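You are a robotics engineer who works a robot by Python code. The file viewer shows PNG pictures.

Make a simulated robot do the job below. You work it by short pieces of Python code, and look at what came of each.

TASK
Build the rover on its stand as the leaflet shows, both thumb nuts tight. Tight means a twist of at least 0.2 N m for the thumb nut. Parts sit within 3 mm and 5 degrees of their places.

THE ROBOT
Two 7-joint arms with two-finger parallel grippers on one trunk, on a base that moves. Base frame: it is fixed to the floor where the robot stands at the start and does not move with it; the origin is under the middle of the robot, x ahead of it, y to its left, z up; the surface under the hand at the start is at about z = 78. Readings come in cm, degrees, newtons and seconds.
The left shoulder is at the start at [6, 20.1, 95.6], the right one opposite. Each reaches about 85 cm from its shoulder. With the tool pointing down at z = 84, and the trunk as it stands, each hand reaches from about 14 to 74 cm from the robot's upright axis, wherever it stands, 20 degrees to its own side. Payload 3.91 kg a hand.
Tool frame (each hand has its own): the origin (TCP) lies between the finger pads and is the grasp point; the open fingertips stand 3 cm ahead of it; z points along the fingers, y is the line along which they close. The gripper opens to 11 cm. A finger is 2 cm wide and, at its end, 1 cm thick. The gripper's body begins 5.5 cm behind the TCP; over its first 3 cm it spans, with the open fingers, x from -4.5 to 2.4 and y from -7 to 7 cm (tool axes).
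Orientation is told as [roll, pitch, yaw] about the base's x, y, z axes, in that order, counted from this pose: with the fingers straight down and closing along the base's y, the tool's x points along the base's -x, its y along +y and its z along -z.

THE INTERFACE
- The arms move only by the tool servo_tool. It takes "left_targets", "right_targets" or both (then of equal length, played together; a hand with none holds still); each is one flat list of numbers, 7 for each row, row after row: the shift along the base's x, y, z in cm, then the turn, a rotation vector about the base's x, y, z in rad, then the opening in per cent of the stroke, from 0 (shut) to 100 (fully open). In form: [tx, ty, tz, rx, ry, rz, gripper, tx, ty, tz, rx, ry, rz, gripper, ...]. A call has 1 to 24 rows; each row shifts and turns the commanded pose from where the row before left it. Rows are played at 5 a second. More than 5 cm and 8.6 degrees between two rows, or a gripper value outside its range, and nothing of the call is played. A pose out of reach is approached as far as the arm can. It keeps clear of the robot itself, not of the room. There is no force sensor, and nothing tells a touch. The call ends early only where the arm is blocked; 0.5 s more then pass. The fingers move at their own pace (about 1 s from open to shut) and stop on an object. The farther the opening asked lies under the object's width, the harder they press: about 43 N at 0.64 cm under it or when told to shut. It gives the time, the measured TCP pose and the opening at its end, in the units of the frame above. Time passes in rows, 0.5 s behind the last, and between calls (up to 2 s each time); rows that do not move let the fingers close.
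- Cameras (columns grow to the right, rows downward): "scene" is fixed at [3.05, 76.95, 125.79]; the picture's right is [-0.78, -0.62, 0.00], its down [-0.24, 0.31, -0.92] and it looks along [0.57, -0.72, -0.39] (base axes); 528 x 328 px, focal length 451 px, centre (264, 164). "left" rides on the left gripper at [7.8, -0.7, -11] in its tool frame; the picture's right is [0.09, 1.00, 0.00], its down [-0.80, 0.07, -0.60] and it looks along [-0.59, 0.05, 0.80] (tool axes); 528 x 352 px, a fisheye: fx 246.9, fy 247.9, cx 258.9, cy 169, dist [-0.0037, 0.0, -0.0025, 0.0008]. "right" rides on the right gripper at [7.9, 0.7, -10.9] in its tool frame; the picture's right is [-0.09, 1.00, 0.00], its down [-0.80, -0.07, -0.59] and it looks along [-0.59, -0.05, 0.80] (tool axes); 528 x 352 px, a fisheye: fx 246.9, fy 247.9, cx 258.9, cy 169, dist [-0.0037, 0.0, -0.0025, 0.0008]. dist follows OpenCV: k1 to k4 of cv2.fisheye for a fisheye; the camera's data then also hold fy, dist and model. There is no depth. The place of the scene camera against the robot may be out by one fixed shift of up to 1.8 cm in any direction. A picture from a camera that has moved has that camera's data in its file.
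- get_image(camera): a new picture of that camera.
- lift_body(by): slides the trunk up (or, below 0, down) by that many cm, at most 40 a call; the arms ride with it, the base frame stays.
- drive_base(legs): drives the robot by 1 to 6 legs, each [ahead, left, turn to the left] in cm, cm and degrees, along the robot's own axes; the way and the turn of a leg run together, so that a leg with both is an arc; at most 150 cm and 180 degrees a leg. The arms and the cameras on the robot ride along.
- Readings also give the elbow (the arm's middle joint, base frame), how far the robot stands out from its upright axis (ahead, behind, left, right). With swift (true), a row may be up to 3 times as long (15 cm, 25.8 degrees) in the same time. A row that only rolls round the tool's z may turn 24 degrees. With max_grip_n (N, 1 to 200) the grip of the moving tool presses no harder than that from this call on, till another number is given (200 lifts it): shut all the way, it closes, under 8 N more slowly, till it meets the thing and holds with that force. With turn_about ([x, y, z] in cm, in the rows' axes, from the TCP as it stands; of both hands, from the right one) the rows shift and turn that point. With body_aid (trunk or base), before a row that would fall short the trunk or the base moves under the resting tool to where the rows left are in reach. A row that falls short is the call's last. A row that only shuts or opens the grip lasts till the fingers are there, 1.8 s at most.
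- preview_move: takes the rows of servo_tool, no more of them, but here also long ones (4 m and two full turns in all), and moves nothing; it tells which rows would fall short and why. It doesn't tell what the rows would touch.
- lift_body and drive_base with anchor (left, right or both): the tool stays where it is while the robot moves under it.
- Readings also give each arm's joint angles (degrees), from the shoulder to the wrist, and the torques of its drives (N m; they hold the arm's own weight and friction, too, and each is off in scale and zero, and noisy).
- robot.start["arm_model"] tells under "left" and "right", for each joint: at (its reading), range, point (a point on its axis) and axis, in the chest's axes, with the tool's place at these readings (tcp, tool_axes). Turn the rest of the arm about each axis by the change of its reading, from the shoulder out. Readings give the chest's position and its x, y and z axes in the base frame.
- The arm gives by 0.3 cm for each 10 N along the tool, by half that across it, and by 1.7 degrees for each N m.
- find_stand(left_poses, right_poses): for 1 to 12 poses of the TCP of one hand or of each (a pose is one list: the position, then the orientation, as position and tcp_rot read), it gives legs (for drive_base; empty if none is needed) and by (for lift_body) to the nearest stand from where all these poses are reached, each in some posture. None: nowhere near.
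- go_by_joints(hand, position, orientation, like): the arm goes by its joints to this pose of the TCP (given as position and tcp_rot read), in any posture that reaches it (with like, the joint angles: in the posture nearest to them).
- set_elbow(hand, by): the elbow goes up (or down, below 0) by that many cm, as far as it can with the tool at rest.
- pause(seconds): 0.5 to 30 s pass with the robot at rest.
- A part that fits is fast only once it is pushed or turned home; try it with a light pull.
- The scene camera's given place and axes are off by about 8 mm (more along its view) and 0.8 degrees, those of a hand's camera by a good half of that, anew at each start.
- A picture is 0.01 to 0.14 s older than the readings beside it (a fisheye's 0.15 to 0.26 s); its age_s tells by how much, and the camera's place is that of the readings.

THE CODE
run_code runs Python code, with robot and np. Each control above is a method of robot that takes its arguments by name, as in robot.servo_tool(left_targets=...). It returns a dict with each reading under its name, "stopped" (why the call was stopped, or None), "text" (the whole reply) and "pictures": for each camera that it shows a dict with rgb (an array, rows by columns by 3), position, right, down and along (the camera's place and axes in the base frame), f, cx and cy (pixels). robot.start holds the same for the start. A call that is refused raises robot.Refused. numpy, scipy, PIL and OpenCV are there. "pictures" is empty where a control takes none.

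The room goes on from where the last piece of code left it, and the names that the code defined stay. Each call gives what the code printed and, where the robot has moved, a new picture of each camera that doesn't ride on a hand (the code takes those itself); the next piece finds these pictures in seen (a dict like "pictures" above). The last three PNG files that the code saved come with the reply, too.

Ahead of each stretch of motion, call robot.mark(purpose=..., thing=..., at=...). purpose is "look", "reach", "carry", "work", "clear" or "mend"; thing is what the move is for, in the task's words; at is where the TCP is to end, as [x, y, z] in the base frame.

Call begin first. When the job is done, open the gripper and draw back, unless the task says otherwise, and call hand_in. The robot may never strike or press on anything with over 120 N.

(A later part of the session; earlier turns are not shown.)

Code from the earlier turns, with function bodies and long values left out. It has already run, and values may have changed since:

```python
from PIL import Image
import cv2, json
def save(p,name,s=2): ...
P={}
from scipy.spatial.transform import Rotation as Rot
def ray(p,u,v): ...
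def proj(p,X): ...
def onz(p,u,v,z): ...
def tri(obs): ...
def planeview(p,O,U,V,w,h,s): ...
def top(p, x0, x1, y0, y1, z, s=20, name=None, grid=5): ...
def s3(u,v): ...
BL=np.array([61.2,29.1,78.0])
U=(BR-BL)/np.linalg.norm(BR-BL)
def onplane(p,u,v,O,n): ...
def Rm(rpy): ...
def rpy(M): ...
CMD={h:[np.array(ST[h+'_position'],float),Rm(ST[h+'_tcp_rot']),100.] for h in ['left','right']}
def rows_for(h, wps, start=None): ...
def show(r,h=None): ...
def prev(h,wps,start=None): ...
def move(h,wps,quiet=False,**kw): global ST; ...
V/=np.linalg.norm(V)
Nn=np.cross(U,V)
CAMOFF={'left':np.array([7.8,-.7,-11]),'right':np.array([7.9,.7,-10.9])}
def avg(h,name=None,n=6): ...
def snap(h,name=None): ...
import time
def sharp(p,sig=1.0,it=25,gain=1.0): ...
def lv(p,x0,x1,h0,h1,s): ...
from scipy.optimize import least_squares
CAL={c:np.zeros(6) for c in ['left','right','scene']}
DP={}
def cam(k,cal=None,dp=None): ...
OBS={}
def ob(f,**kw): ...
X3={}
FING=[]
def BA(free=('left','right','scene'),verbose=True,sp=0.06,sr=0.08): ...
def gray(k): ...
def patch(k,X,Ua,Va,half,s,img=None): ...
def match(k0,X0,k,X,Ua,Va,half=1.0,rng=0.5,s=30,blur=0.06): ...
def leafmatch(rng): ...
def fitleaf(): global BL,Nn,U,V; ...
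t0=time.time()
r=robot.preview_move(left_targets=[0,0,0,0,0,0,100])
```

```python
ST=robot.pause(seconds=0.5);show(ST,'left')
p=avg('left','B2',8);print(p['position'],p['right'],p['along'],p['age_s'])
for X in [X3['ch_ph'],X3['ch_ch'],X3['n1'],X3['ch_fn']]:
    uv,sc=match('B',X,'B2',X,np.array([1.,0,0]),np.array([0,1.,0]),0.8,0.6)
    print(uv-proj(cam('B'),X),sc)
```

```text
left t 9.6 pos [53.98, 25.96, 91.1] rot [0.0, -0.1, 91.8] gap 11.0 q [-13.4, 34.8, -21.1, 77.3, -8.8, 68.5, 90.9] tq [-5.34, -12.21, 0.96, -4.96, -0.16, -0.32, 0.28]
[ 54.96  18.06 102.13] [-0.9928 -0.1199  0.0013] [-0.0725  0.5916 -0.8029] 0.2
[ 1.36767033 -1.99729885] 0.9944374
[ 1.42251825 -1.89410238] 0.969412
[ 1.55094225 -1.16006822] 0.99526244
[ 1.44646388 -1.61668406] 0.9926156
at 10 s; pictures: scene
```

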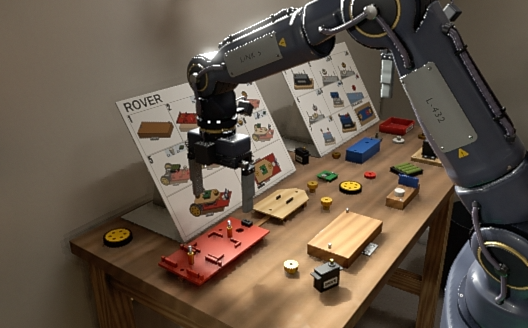

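```python
for X in [X3['ch_ph'],X3['ch_ch'],X3['n1'],X3['ch_fn']]:
    uv,sc=match('B',X,'B2',X,np.array([1.,0,0]),np.array([0,1.,0]),0.8,0.6)
    print((uv-proj(cam('B2',dp=np.zeros(6)),X))-(proj(cam('B'),X)-proj(cam('B',dp=np.zeros(6)),X)))
# forward kinematics from the arm model
AM=robot.start['arm_model']
def fk(h,q,chest=None):
    m=AM[h];Rr=np.eye(3);t=np.zeros(3);pts=[];axs=[]
    for i in range(7):
        a=np.array(m['axis'][i]);a=a/np.linalg.norm(a);c=np.array(m['point'][i])
        pts.append(Rr@c+t);axs.append(Rr@a)
        Ri=Rot.from_rotvec(a*np.radians(q[i]-m['at'][i])).as_matrix()
        t=Rr@(c-Ri@c)+t;Rr=Rr@Ri
    p=Rr@np.array(m['tcp'])+t;M=Rr@np.array(m['tool_axes']).T
    cp=np.array(ST['chest position']) if chest is None else chest[0];ca=np.array(ST['chest axes']).T if chest is None else chest[1]
    return cp+ca@p,ca@M,[cp+ca@x for x in pts],[ca@a for a in axs]
p_,M_,_,_=fk('left',ST['left_joint angles']);print(p_,rpy(M_));print(ST['text'])
```

```text
[ 0.93644418 -3.28850929]
[ 0.97754579 -3.33142483]
[ 1.26489386 -2.68672206]
[ 0.8516515  -3.13871653]
[53.90948858 25.93273972 91.30354074] [-8.66412011e-03 -4.51664878e-02  9.17909602e+01]
t: 9.6
left_position: [53.98, 25.96, 91.1]
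left_tcp_rot: [0.0, -0.1, 91.8]
left_finger_gap: 11.0
left_joint angles: [-13.4, 34.8, -21.1, 77.3, -8.8, 68.5, 90.9]
left_joint torques: [-5.34, -12.21, 0.96, -4.96, -0.16, -0.32, 0.28]
left_elbow: [24.9, 25.56, 123.09]
right_position: [36.59, -9.2, 106.81]
right_tcp_rot: [0.0, 0.1, 0.0]
right_finger_gap: 10.98
right_joint angles: [-29.3, 11.4, 6.6, 91.4, -17.4, 89.5, 38.0]
right_joint torques: [-3.51, -7.39, 3.44, -4.51, -0.1, 0.06, -0.06]
right_elbow: [11.5, -28.4, 127.74]
trunk travel left (down, up): [-40.0, 19.0]
robot x, y, heading: [-0.3, 0.16, -0.0]
stands out: [61.0, 28.7, 30.8, 35.9]
chest position: [0.25, 0.02, 95.61]
chest axes: [[1.0, 0.0, -0.0018], [0.0, 1.0, -0.0002], [0.0018, 0.0002, 1.0]]
at 10 s; pictures: none, as the robot has not moved
```

```python
def crop(p,u0,v0,w,h,s=10,sh=0,gain=1.0,marks=None):
    q=sharp(p,0.85,sh,gain) if sh else dict(rgb=np.clip(p['rgb']*float(gain),0,255).astype(np.uint8))
    a,b=np.meshgrid((np.arange(w*s))/s+u0,(np.arange(h*s))/s+v0)
    im=cv2.remap(q['rgb'],a.astype(np.float32),b.astype(np.float32),cv2.INTER_CUBIC)
    for u in range(int(np.ceil(u0/10))*10,u0+w,10):
        cv2.putText(im,str(u),((u-u0)*s-12,12),0,0.4,(0,255,255),1)
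        for v in range(int(np.ceil(v0/10))*10,v0+h,10): cv2.drawMarker(im,((u-u0)*s,(v-v0)*s),(0,255,255),cv2.MARKER_CROSS,5,1)
    for v in range(int(np.ceil(v0/10))*10,v0+h,10): cv2.putText(im,str(v),(0,(v-v0)*s+4),0,0.4,(0,255,255),1)
    if marks is not None:
        for u,v in marks: cv2.drawMarker(im,(int(round((u-u0)*s)),int(round((v-v0)*s))),(255,0,255),cv2.MARKER_TILTED_CROSS,9,1)
    return im
def sv(im,n): Image.fromarray(im).save(n)
sv(np.vstack([np.hstack([crop(P['leaf2'],135,110,60,60,12,8),crop(P['leaf2'],315,120,60,60,12,8)]),np.hstack([crop(P['leaf1'],135,110,60,60,12,8),crop(P['leaf1'],315,120,60,60,12,8)])]),'a.png')
sv(np.hstack([crop(P['right0'],135,112,60,60,12,8,1.3),crop(P['right0'],320,100,60,60,12,8,1.3)]),'b.png')
sv(np.vstack([np.hstack([crop(P['leaf1'],110,203,90,35,8,8,2),crop(P['leaf1'],315,212,90,35,8,8,2)]),np.hstack([crop(P['right0'],100,198,90,35,8,8,2),crop(P['right0'],320,183,90,35,8,8,2)])]),'c.png')
```

```text
at 10 s; pictures: a.png, b.png, c.png
```

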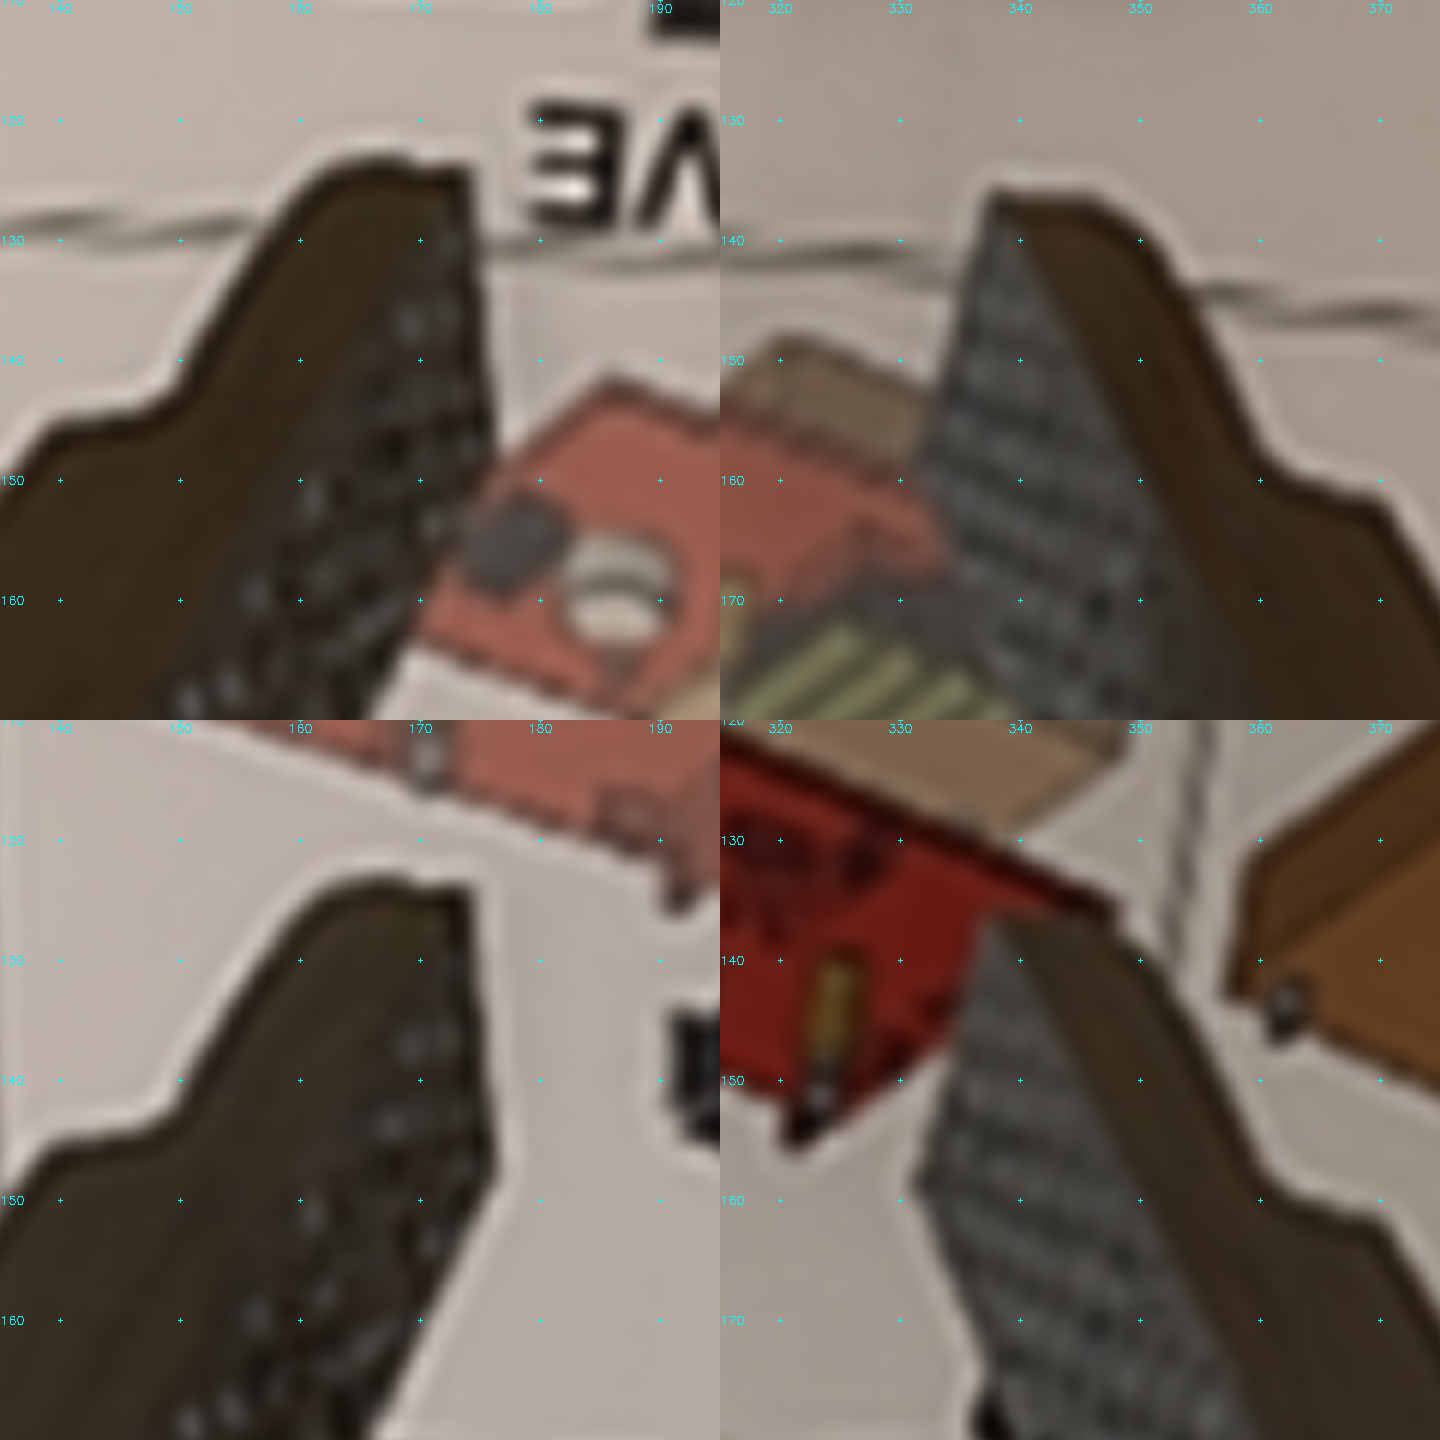

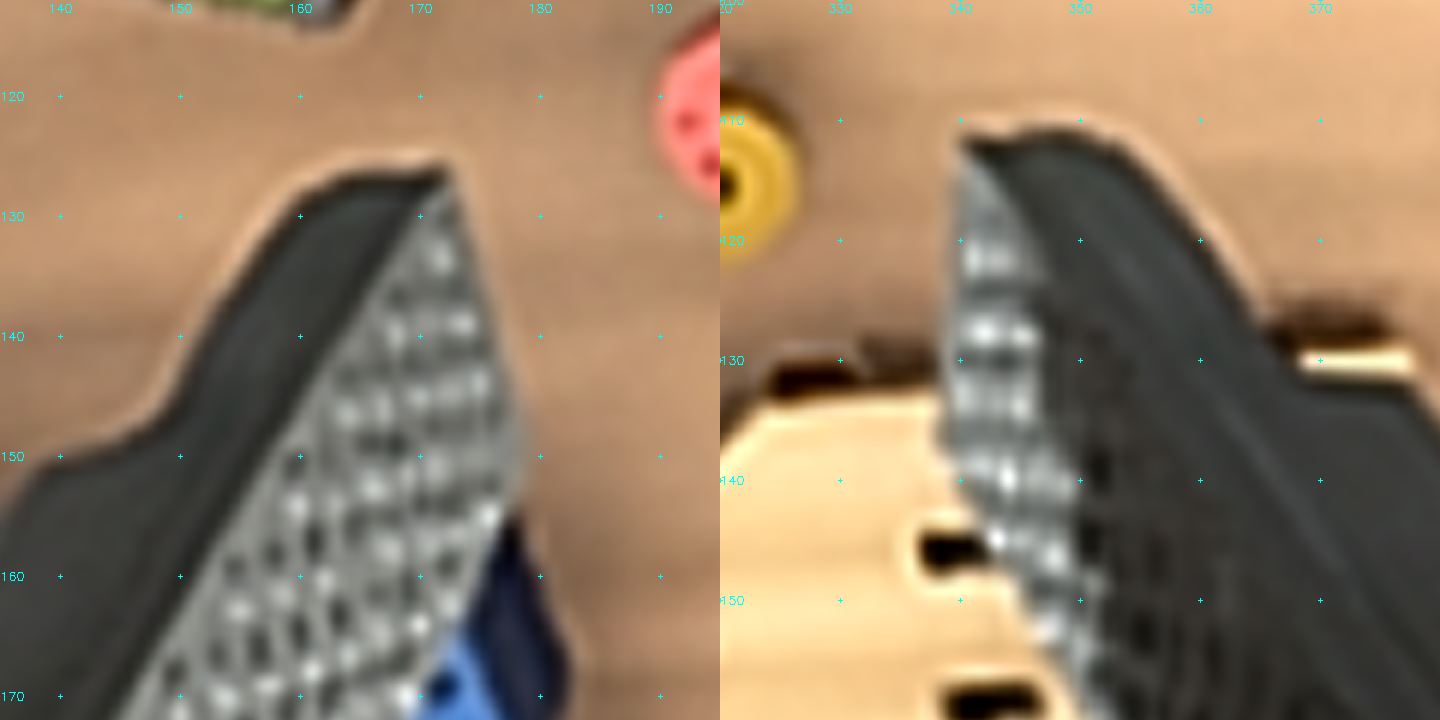

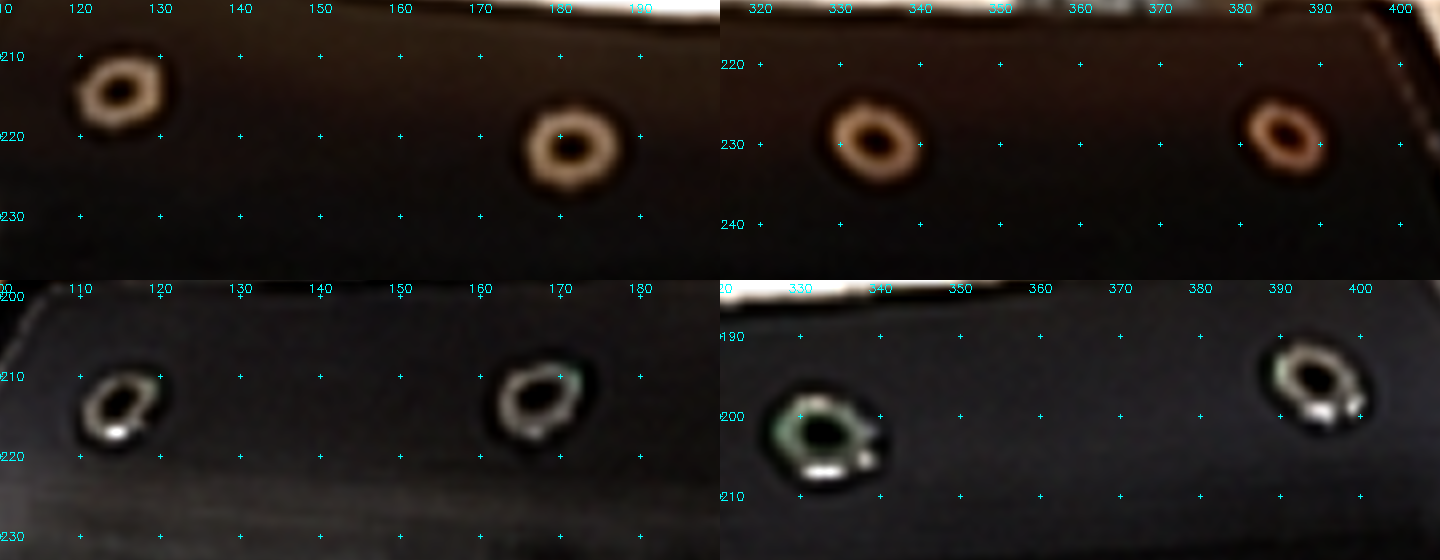

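```python
def nomB(h):
    a=np.radians(-5.10 if h=='left' else 5.18); t=np.radians(36.52 if h=='left' else 36.55)
    B=np.array([[0,-np.cos(t),-np.sin(t)],[1,0,0],[0,-np.sin(t),np.cos(t)]])
    return Rot.from_rotvec([0,0,a]).as_matrix()@B
NB={h:nomB(h) for h in ['left','right']}
for k in ['left0','B2','right0']:
    p=P[k];B=np.stack([p['right'],p['down'],p['along']],1);print(np.degrees(Rot.from_matrix(p['M'].T@B@NB[p['cam']].T).as_rotvec()))
def fuse(p,cmd=None):
    h=p['cam']
    if 'raw' not in p: p['raw']={k:np.array(p[k]) for k in ['position','right','down','along']}
    r=p['raw'];B=np.stack([r['right'],r['down'],r['along']],1)
    M=Rot.from_matrix([B@NB[h].T,p['M']]).mean().as_matrix()
    Ts=[r['position']-M@CAMOFF[h],p['tcp']]
    p['T']=np.mean(Ts,0);p['Mf']=M;p['position']=p['T']+M@CAMOFF[h];p['right'],p['down'],p['along']=(M@NB[h]).T
    return p
for k in P:
    if P[k]['cam']!='scene': fuse(P[k])
def snap(h,name=None):
    r=robot.get_image(camera=h); p=r['pictures'][h]; p['cam']=h
    if h!='scene':
        p['tcp']=np.array(ST[h+'_position'],float);p['M']=Rm(ST[h+'_tcp_rot']);p['gap']=ST[h+'_finger_gap'];p['cmd']=[np.array(x) for x in CMD[h]];p['q']=ST[h+'_joint angles'];fuse(p)
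    if name: P[name]=p
    return p
def toolcam(h,cal=None,p=None):
    q=dict(p if p is not None else P[h+'0']);q['position']=CAMOFF[h];q['right'],q['down'],q['along']=NB[h].T
    return cam(q,cal,np.zeros(6))
FO={'left':np.array([(174.1,123.6),(176.5,148.0),(337.3,135.5),(330.9,158.7),(125.0,214.4),(181.4,221.3),(334.5,229.8),(385.7,229.0)]),
    'right':np.array([(172.4,125.5),(179.0,150.5),(339.7,111.2),(338.0,137.0),(114.9,213.3),(167.2,212.4),(333.0,202.1),(394.4,195.5)])}
G=np.array([0.95,3.0,2.0,4.5,2.3,-6.5,5.5])
def fpts(G):
    w,z,xs,y1,y2,zs,g=G
    return np.array([(w,-g,z),(-w,-g,z),(w,g,z),(-w,g,z),(xs,-y1,zs),(xs,-y2,zs),(xs,y2,zs),(xs,y1,zs)])
LOOSE={'A':(.25,.5),'B':(.3,.4),'leaf1':(.25,.5),'leaf2':(.25,.3)}
from scipy.sparse import lil_matrix
def BA(free=('left','right','scene'),verbose=True,sp=0.05,sr=0.06):
    global G
    fs=[f for f in OBS if len(OBS[f])>=2]; vs=sorted({k for f in fs for k in OBS[f] if P[k]['cam']!='scene'})
    for f in fs:
        if f not in X3: X3[f]=tri([(cam(k),*uv) for k,uv in OBS[f].items()])[0]
    x0=np.concatenate([CAL[c] for c in free]+[G]+[DP.get(k,np.zeros(6)) for k in vs]+[X3[f] for f in fs])
    byv={}
    for i,f in enumerate(fs):
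        for k,uv in OBS[f].items(): byv.setdefault(k,[]).append((i,uv))
    byv={k:(np.array([a for a,b in v]),np.array([b for a,b in v])) for k,v in byv.items()}
    nc=6*len(free)+7;nv=6*len(vs)
    def unpack(x):
        cal=dict(CAL);cal.update({c:x[6*i:6*i+6] for i,c in enumerate(free)})
        return cal,{k:x[nc+6*i:nc+6*i+6] for i,k in enumerate(vs)},x[nc+nv:].reshape(-1,3),x[nc-7:nc]
    def res(x):
        cal,dp,X,g=unpack(x);r=[]
        for k,(idx,uv) in byv.items():
            r.append(((proj(cam(k,cal[P[k]['cam']],dp.get(k,np.zeros(6))),X[idx])-uv)/0.3).ravel())
        for c in free:
            r.append(cal[c]/(np.array([1,1,1.5,.6,.6,.6]) if c=='scene' else np.array([.3,.3,.5,.35,.35,.35])))
        for k in vs:
            a,b=LOOSE.get(k,(sp,sr)); r.append(dp[k]/np.array([a]*3+[b]*3))
        for h in FO: r.append(((proj(toolcam(h,cal[h]),fpts(g))-FO[h])/0.35).ravel())
        r.append([(g[1]-3)/.1,(g[6]-5.5)/.03])
        for fn in FING: r.append(fn(cal,X,fs))
        return np.concatenate(r)
    s=least_squares(res,x0,loss='soft_l1',f_scale=2.0,max_nfev=25)
    cal,dp,X,G=unpack(s.x);CAL.update(cal);DP.update(dp)
    for i,f in enumerate(fs): X3[f]=X[i]
    sd=np.sqrt(np.diag(np.linalg.inv(s.jac.T@s.jac)))
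    if verbose:
        for i,c in enumerate(free): print(c,np.round(CAL[c],3),'+-',np.round(sd[6*i:6*i+6],2))
        print('G',np.round(G,2),[np.round(np.abs(proj(toolcam(h),fpts(G))-FO[h]).max(),2) for h in FO])
        for k,(idx,uv) in byv.items():
            e=proj(cam(k),X[idx])-uv; print(k,len(idx),'rms %.2f max %.2f'%(np.sqrt((e**2).mean()),np.abs(e).max()),np.round(DP.get(k,np.zeros(6)),2))
    return s
def prune(th=1.3):
    for f in list(OBS):
        if f in X3:
            for k in list(OBS[f]):
                if np.abs(proj(cam(k),X3[f])-OBS[f][k]).max()>th: OBS[f].pop(k);print('drop',f,k,end=';')
EX,EY,EZ=np.eye(3)
for f in list(OBS):
    if 'B' in OBS[f]:
        Xo=X3[f]; Ua,Va=(U,V) if f.startswith('lf') else (EX,EY)
        d=ray(cam('B'),*OBS[f]['B']);c=cam('B')['position'];Xo=c+d*((Xo-c)@d)
        uv,sc=match('B',Xo,'B2',Xo,Ua,Va,0.8,0.8)
        if sc>0.9: OBS[f]['B2']=uv
        OBS[f].pop('B')
BA(verbose=False);prune();BA()
for f in X3:
    if not f.startswith('lf'): print(f,np.round(X3[f],2))
```

```text
[0.03233565 0.02454383 0.09819126]
[-0.08034671  0.03716604  0.01378655]
[ 0.03434901 -0.01764711  0.00209523]
drop st_ff right0;drop st_rf B2;drop lf14 left0;drop lf23 leaf2;drop lf26 scene1;left [ 0.179 -0.195 -0.517 -0.105  0.121  0.232] +- [0.02 0.06 0.1  0.11 0.09 0.07]
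right [0.111 0.664 0.041 0.182 0.307 0.101] +- [0.03 0.06 0.09 0.13 0.1  0.06]
scene [ 0.049  0.499 -1.889  0.417 -0.454  0.806] +- [0.24 0.23 0.21 0.13 0.14 0.14]
G [ 0.96  3.    2.26  4.56  2.51 -6.25  5.51] [np.float64(0.23), np.float64(0.62)]
left0 43 rms 0.21 max 1.01 [-0.   -0.    0.02 -0.02  0.    0.02]
A 35 rms 0.15 max 0.50 [-0.04 -0.08 -0.04  0.47  0.05 -0.68]
right0 10 rms 0.25 max 0.71 [-0.   -0.   -0.04 -0.02  0.    0.02]
scene1 46 rms 0.13 max 0.64 [0. 0. 0. 0. 0. 0.]
B2 14 rms 0.13 max 0.27 [ 0.02  0.    0.03 -0.    0.02 -0.03]
leaf2 38 rms 0.09 max 0.42 [-0.18  0.15 -0.12 -0.05 -0.01 -0.04]
leaf1 22 rms 0.08 max 0.33 [-0.09  0.01 -0.14  0.03  0.32 -0.03]
ch_fn [49.32 18.05 79.5 ]
ch_ff [59.29 18.45 79.66]
ch_ph [57.35 23.62 79.63]
ch_ch [54.15 21.45 79.69]
dk_hf [55.07  0.53 79.56]
dk_hr [54.6  11.   79.59]
dk_rn [50.41 12.56 79.41]
dk_rf [58.64 12.8  79.69]
n1 [39.84 24.18 79.27]
n2 [46.89  0.7  80.06]
n3 [54.12 -4.8  80.  ]
st_ff [41.19  2.61 80.04]
st_fn [32.88  2.18 80.17]
st_rf [40.32 18.19 80.06]
st_rn [32.27 17.8  79.97]
at 10 s; pictures: none, as the robot has not moved
```

```python
SH={}
def sc(k,it=12,gain=1.0):
    p=P[k]
    if (k,it,gain) not in SH or SH[(k,it,gain)][0] is not p:
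        SH[(k,it,gain)]=(p,sharp(p,{'left':.85,'right':.75,'scene':.5}[p['cam']],it,gain)['rgb'])
    q=cam(k);q['rgb']=SH[(k,it,gain)][1];return q
def lab(im,t): cv2.putText(im,t,(25,im.shape[0]-6),0,0.5,(255,255,255),1);return im
def zooms(ks,X,half=1.5,s=110,gain=1.0,grid=0.5):
    return np.hstack([lab(top(sc(k,12,gain),X[0]-half,X[0]+half,X[1]-half,X[1]+half,X[2],s,None,grid),k) for k in ks])
sv(np.vstack([zooms(['A','left0','right0','scene1'],[40.3,3.3,80.05],1.7),zooms(['A','B2','right0','scene1'],[36.4,17.2,80.05],1.7)]),'a.png')
sv(top(sc('B2'),47,61,17,40,79.62,65,None,1),'b.png')
sv(top(sc('left0'),47,61,17,40,79.62,65,None,1),'c.png')
```

```text
Traceback (most recent call last):
  File "code18", line 11, in <module>
    sv(np.vstack([zooms(['A','left0','right0','scene1'],[40.3,3.3,80.05],1.7),zooms(['A','B2','right0','scene1'],[36.4,17.2,80.05],1.7)]),'a.png')
       ~~~~~~~~~^^^^^^^^^^^^^^^^^^^^^^^^^^^^^^^^^^^^^^^^^^^^^^^^^^^^^^^^^^^^^^^^^^^^^^^^^^^^^^^^^^^^^^^^^^^^^^^^^^^^^^^^^^^^^^^^^^^^^^^^^
ValueError: all the input array dimensions except for the concatenation axis must match exactly, but along dimension 1, the array at index 0 has size 1496 and the array at index 1 has size 1492
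at 10 s; pictures: none, as the robot has not moved
```

```python
def planeview(p,O,U,V,w,h,s):
    a,b=np.meshgrid((np.arange(int(round(w*s))))/s,(np.arange(int(round(h*s))))/s)
    X=np.array(O,float)+a[...,None]*np.array(U,float)+b[...,None]*np.array(V,float)
    uv=proj(p,X).astype(np.float32)
    return cv2.remap(p['rgb'],uv[...,0],uv[...,1],cv2.INTER_CUBIC)
sv(np.vstack([zooms(['A','left0','right0','scene1'],[40.3,3.3,80.05],1.7),zooms(['A','B2','right0','scene1'],[36.4,17.2,80.05],1.7)]),'a.png')
sv(top(sc('B2'),47,61,17,40,79.62,65,None,1),'b.png')
sv(top(sc('left0'),47,61,17,40,79.62,65,None,1),'c.png')
```

```text
at 10 s; pictures: a.png, b.png, c.png
```

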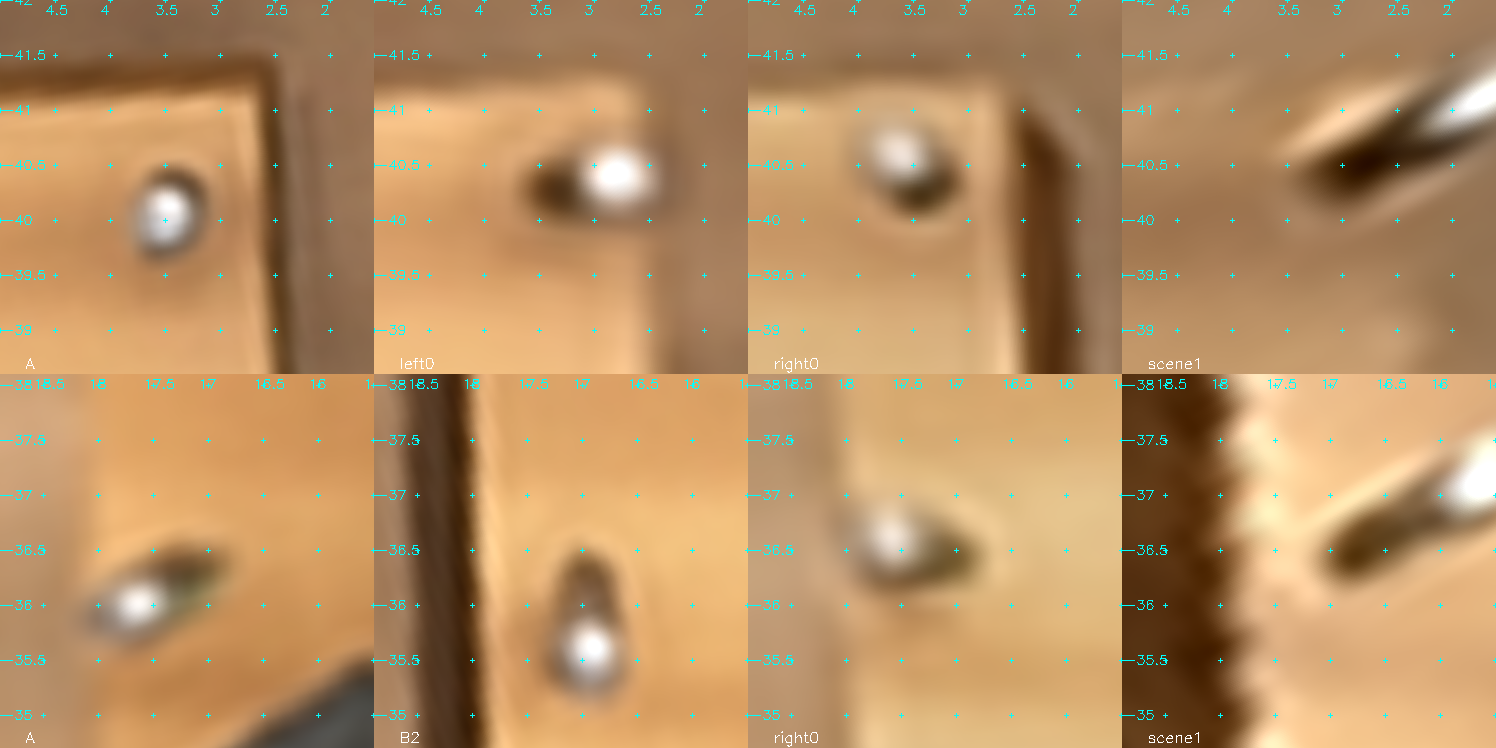

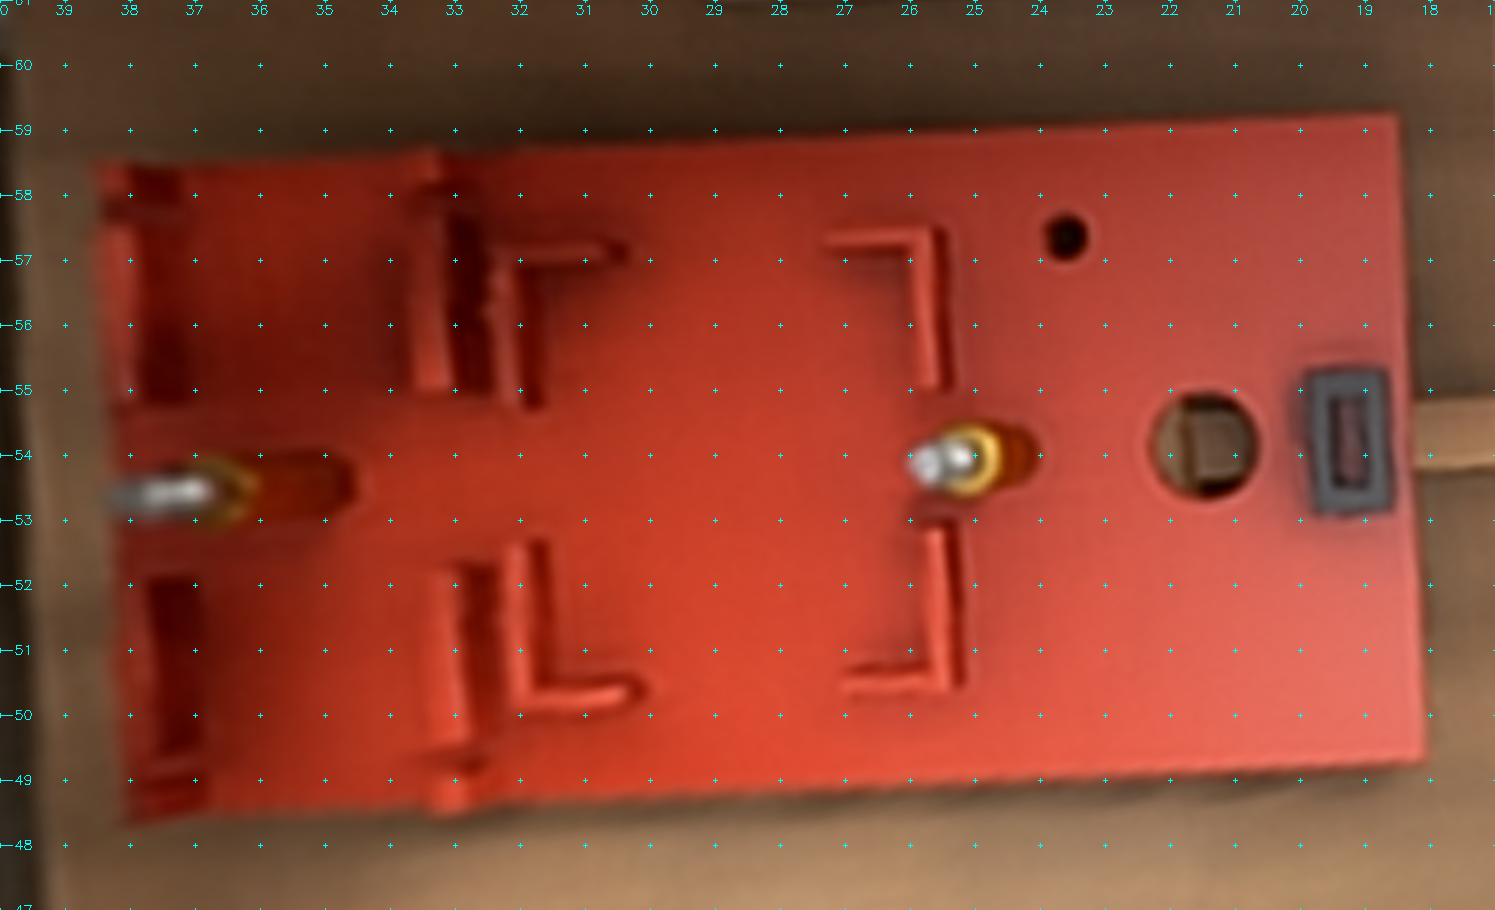

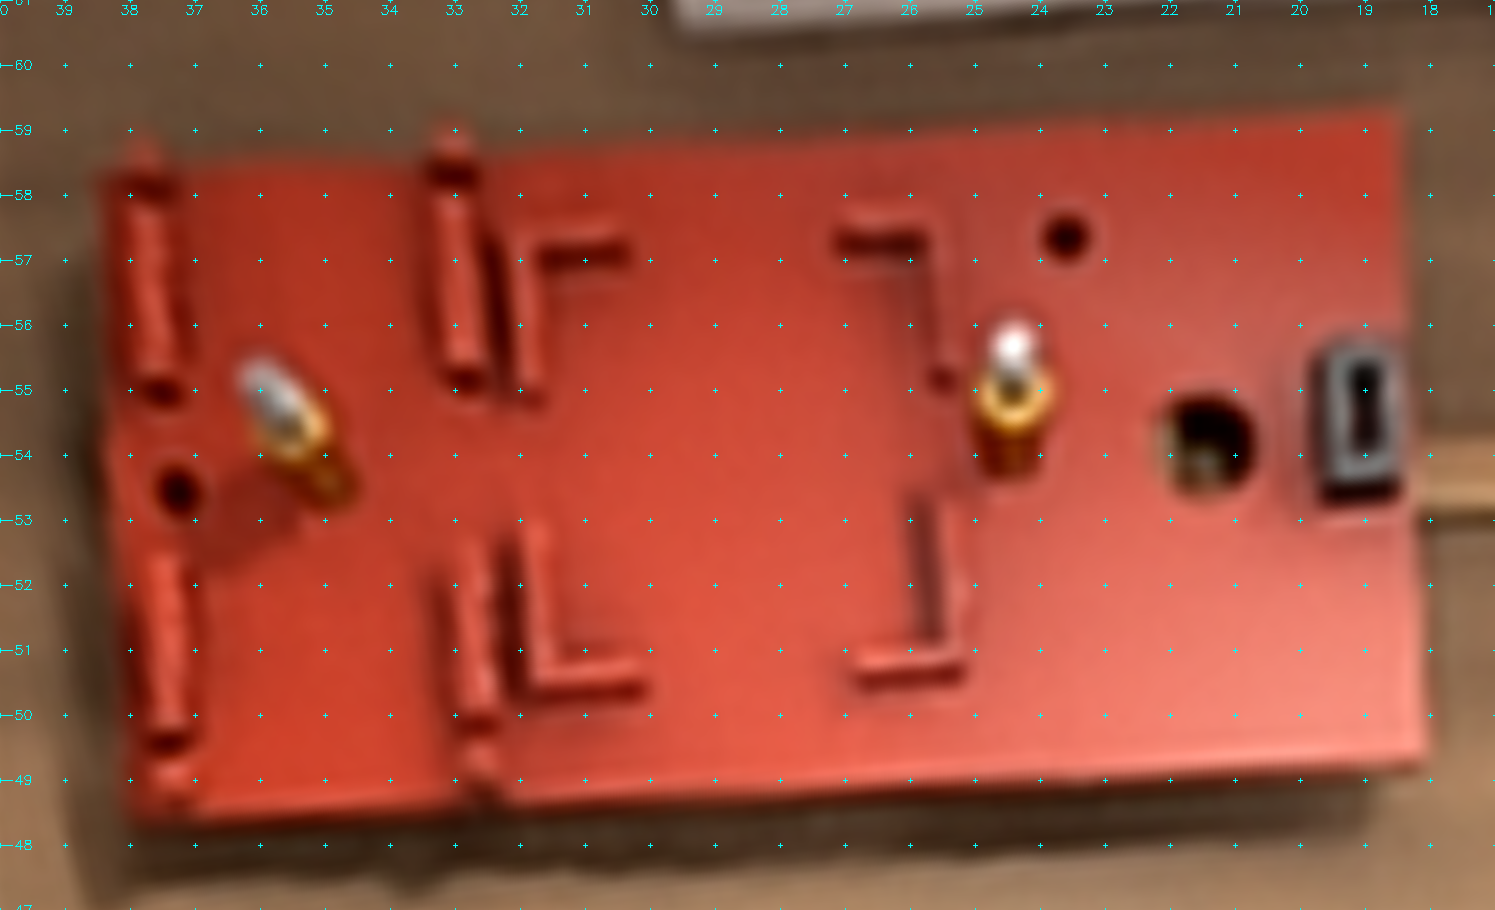

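```python
def rows_for(h,wps,start=None,ease=True,settle=0):
    p,M,g=start or CMD[h]; p=np.array(p,float); segs=[]
    p0,M0=p.copy(),M
    for w in wps:
        q=p if w[0] is None else np.array(w[0],float)
        N=M if w[1] is None else (np.array(w[1]) if np.ndim(w[1])==2 else Rm(w[1]))
        g2=g if w[2] is None else w[2]
        sc_=w[3] if len(w)>3 else 4.0; sd=w[4] if len(w)>4 else 8.0
        rv=Rot.from_matrix(N@M.T).as_rotvec()
        c=max(np.linalg.norm(q-p)/sc_,np.degrees(np.linalg.norm(rv))/sd,1e-6)
        segs.append((p.copy(),q.copy(),M,rv,g2,c,np.linalg.norm(q-p)/c,np.degrees(np.linalg.norm(rv))/c)); p,M,g=q.copy(),N,g2
    tot=sum(s_[5] for s_ in segs)
    head=[0.5] if ease and (segs[0][6]>1.5 or segs[0][7]>4) else []
    tail=([0.6,0.25,0.06] if (segs[-1][6]>1.2 or segs[-1][7]>3) else ([0.5,0.15] if segs[-1][6]>0.4 else [])) if ease else []
    n=max(0,int(np.ceil(tot-sum(head)-sum(tail)-1e-6))); w=np.array(head+[1.]*n+tail or [1.]); ts=np.cumsum(w)/w.sum()*tot
    rows=[];pp,MM=p0,M0
    for t in ts:
        for i,s_ in enumerate(segs):
            if t<=s_[5]+1e-9 or i==len(segs)-1: break
            t-=s_[5]
        f=min(1,t/s_[5]);q=s_[0]+(s_[1]-s_[0])*f;N=Rot.from_rotvec(s_[3]*f).as_matrix()@s_[2]
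        rows.append(list(q-pp)+list(Rot.from_matrix(N@MM.T).as_rotvec())+[float(s_[4])]);pp,MM=q,N
    rows+=[[0]*6+[float(g)]]*settle
    return rows,[p,M,g]
def flat(rows): return [float(x) for r_ in rows for x in r_]
def move(h,wps,quiet=False,settle=1,ease=True,**kw):
    global ST
    rows,e=rows_for(h,wps,None,ease,settle)
    for i in range(0,len(rows),24):
        r=robot.servo_tool(**{h+'_targets':flat(rows[i:i+24])},**kw); ST=r
        if r['stopped']:
            print(r['text']); CMD[h]=[np.array(r[h+'_position'],float),Rm(r[h+'_tcp_rot']),e[2]]; return r
    CMD[h]=e
    if not quiet:
        show(r,h);print('   cmd',np.round(e[0],2),np.round(rpy(e[1]),1),'err',np.round(r[h+'_position']-e[0],2),np.round(np.degrees(Rot.from_matrix(Rm(r[h+'_tcp_rot'])@e[1].T).as_rotvec()),1),len(rows),'rows')
    return r
def grip(h,g,**kw):
    global ST
    r=robot.servo_tool(**{h+'_targets':[0,0,0,0,0,0,float(g)]},**kw);ST=r;CMD[h][2]=g;show(r,h);return r
def prev(h,wps,start=None):
    p,M,g=CMD[h];rows=[]
    for w in wps:
        q=p if w[0] is None else np.array(w[0],float);N=M if w[1] is None else (np.array(w[1]) if np.ndim(w[1])==2 else Rm(w[1]))
        rows.append(list(q-p)+list(Rot.from_matrix(N@M.T).as_rotvec())+[g]);p,M=q,N
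    r=robot.preview_move(**{h+'_targets':flat(rows)});print(r['text']);return r
def toolframe(k):
    p=P[k];dp=DP.get(k,np.zeros(6));Rd=Rot.from_rotvec(np.radians(dp[3:])).as_matrix();M=Rd@p['Mf']
    return p['position']+dp[:3]-M@CAMOFF[p['cam']],M
robot.mark(purpose='reach',thing='chassis plate',at=[53.9,28.2,81.55])
move('left',[([53.9,28.2,86],[0,0,92.3],100,3),([53.9,28.2,83.6],None,100,1.5)])
p=avg('left','C',6)
sv(top(sc('C'),46,62,18,38,79.62,60,None,1),'a.png')
save(sc('C'),'b.png',2.5)
```

```text
left t 11.2 pos [54.03, 28.25, 83.82] rot [0.1, 0.0, 92.3] gap 11.0 q [-8.1, 39.9, -21.3, 81.5, -7.6, 57.9, 88.0] tq [-5.39, -13.27, 0.63, -4.83, -0.14, -0.25, 0.23]
   cmd [53.9 28.2 83.6] [ 0.   0.  92.3] err [0.13 0.05 0.22] [-0.   0.1  0. ] 8 rows
at 11 s; pictures: scene, a.png, b.png
```

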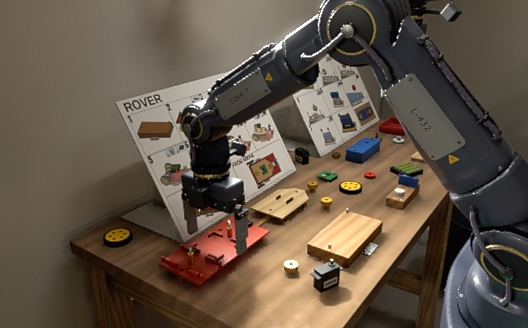

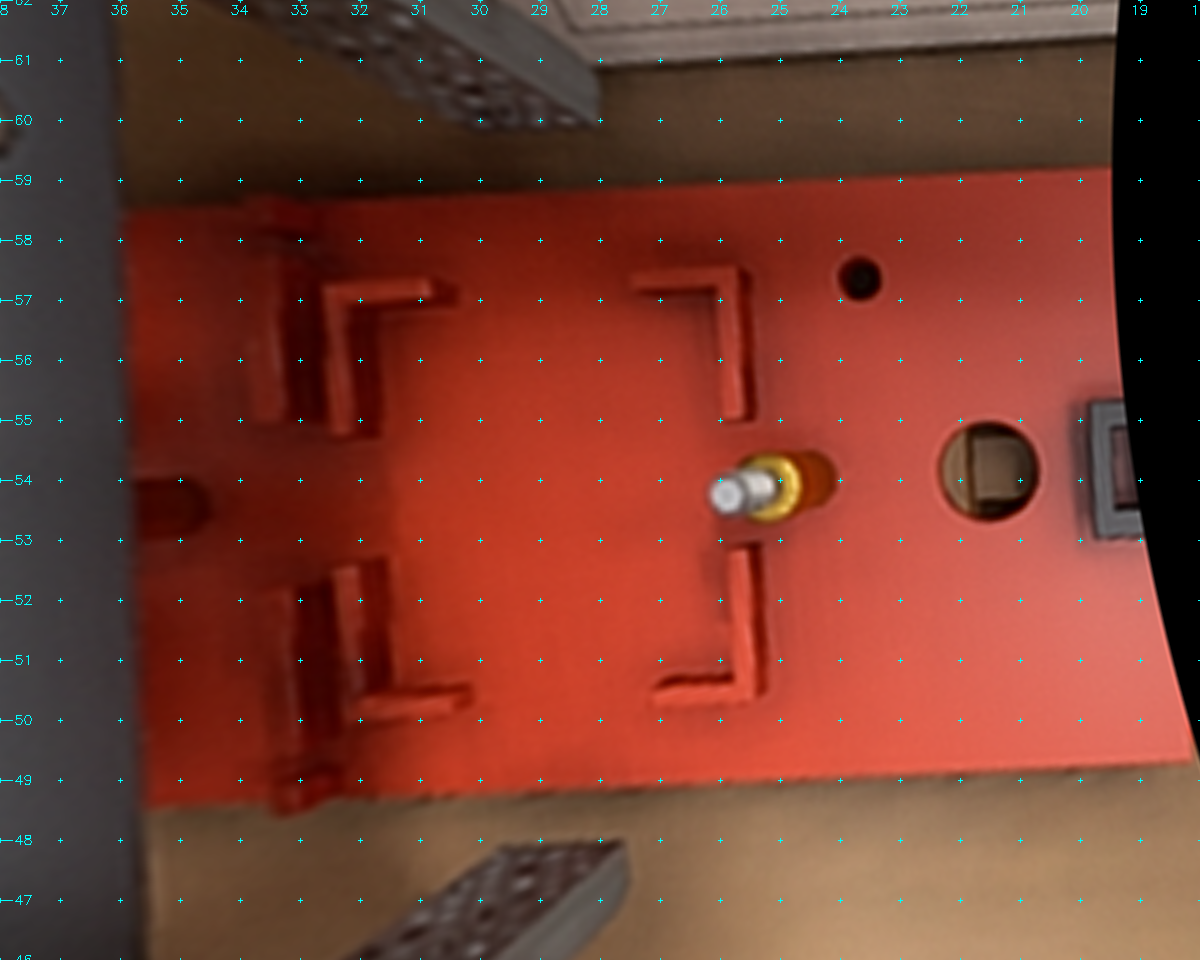

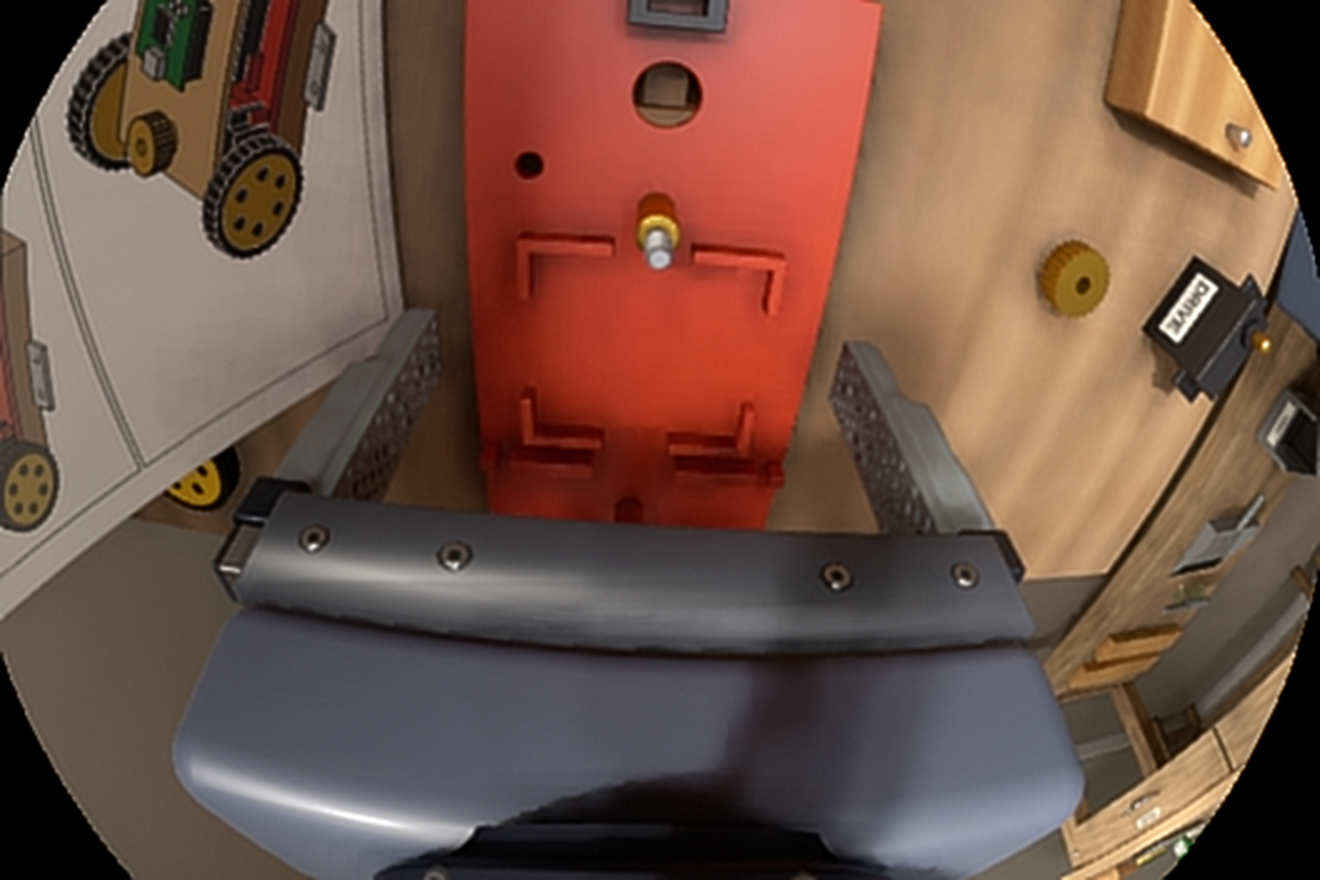

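```python
move('left',[([53.88,28.2,81.45],None,100,1.0)],settle=0)
grip('left',84)
p=avg('left','D',4)
print(ST['left_finger_gap'])
if 9.5<ST['left_finger_gap']<10.3:
    robot.mark(purpose='carry',thing='chassis plate',at=[36.78,8.0,82.3])
    move('left',[([53.88,28.2,83.2],None,None,1.2),([52,22,85.5],None,None,2.5),([46,11,85.5],None,None,3),([39,8,85],None,None,2.5),([36.78,8.0,84.0],None,None,1.3)])
    p=avg('left','E',6)
    save(sc('E'),'b.png',2.5)
save(sc('D'),'a.png',2.5)
```

```text
left t 12.3 pos [53.98, 28.24, 81.57] rot [0.1, 0.0, 92.3] gap 11.0 q [-7.1, 41.8, -21.2, 82.4, -7.2, 55.0, 87.7] tq [-5.34, -13.03, 0.99, -4.98, -0.07, -0.26, 0.21]
   cmd [53.88 28.2  81.45] [ 0.   0.  92.3] err [0.1  0.04 0.12] [-0.   0.1  0. ] 4 rows
left t 13.5 pos [53.85, 28.14, 81.68] rot [0.0, -0.1, 92.3] gap 9.91 q [-7.3, 41.7, -21.2, 82.7, -7.3, 54.8, 87.9] tq [-5.33, -13.48, 0.55, -4.33, -0.24, -0.33, 0.22]
9.91
left t 17.0 pos [36.81, 8.07, 84.12] rot [0.2, -0.1, 92.3] gap 9.91 q [-42.0, 29.6, -20.5, 116.3, -12.0, 44.7, 124.8] tq [-3.66, -7.8, 1.14, -4.49, -0.1, -0.18, 0.21]
   cmd [36.78  8.   84.  ] [ 0.   0.  92.3] err [0.03 0.07 0.12] [0.1 0.2 0. ] 17 rows
at 17 s; pictures: scene, b.png, a.png
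```

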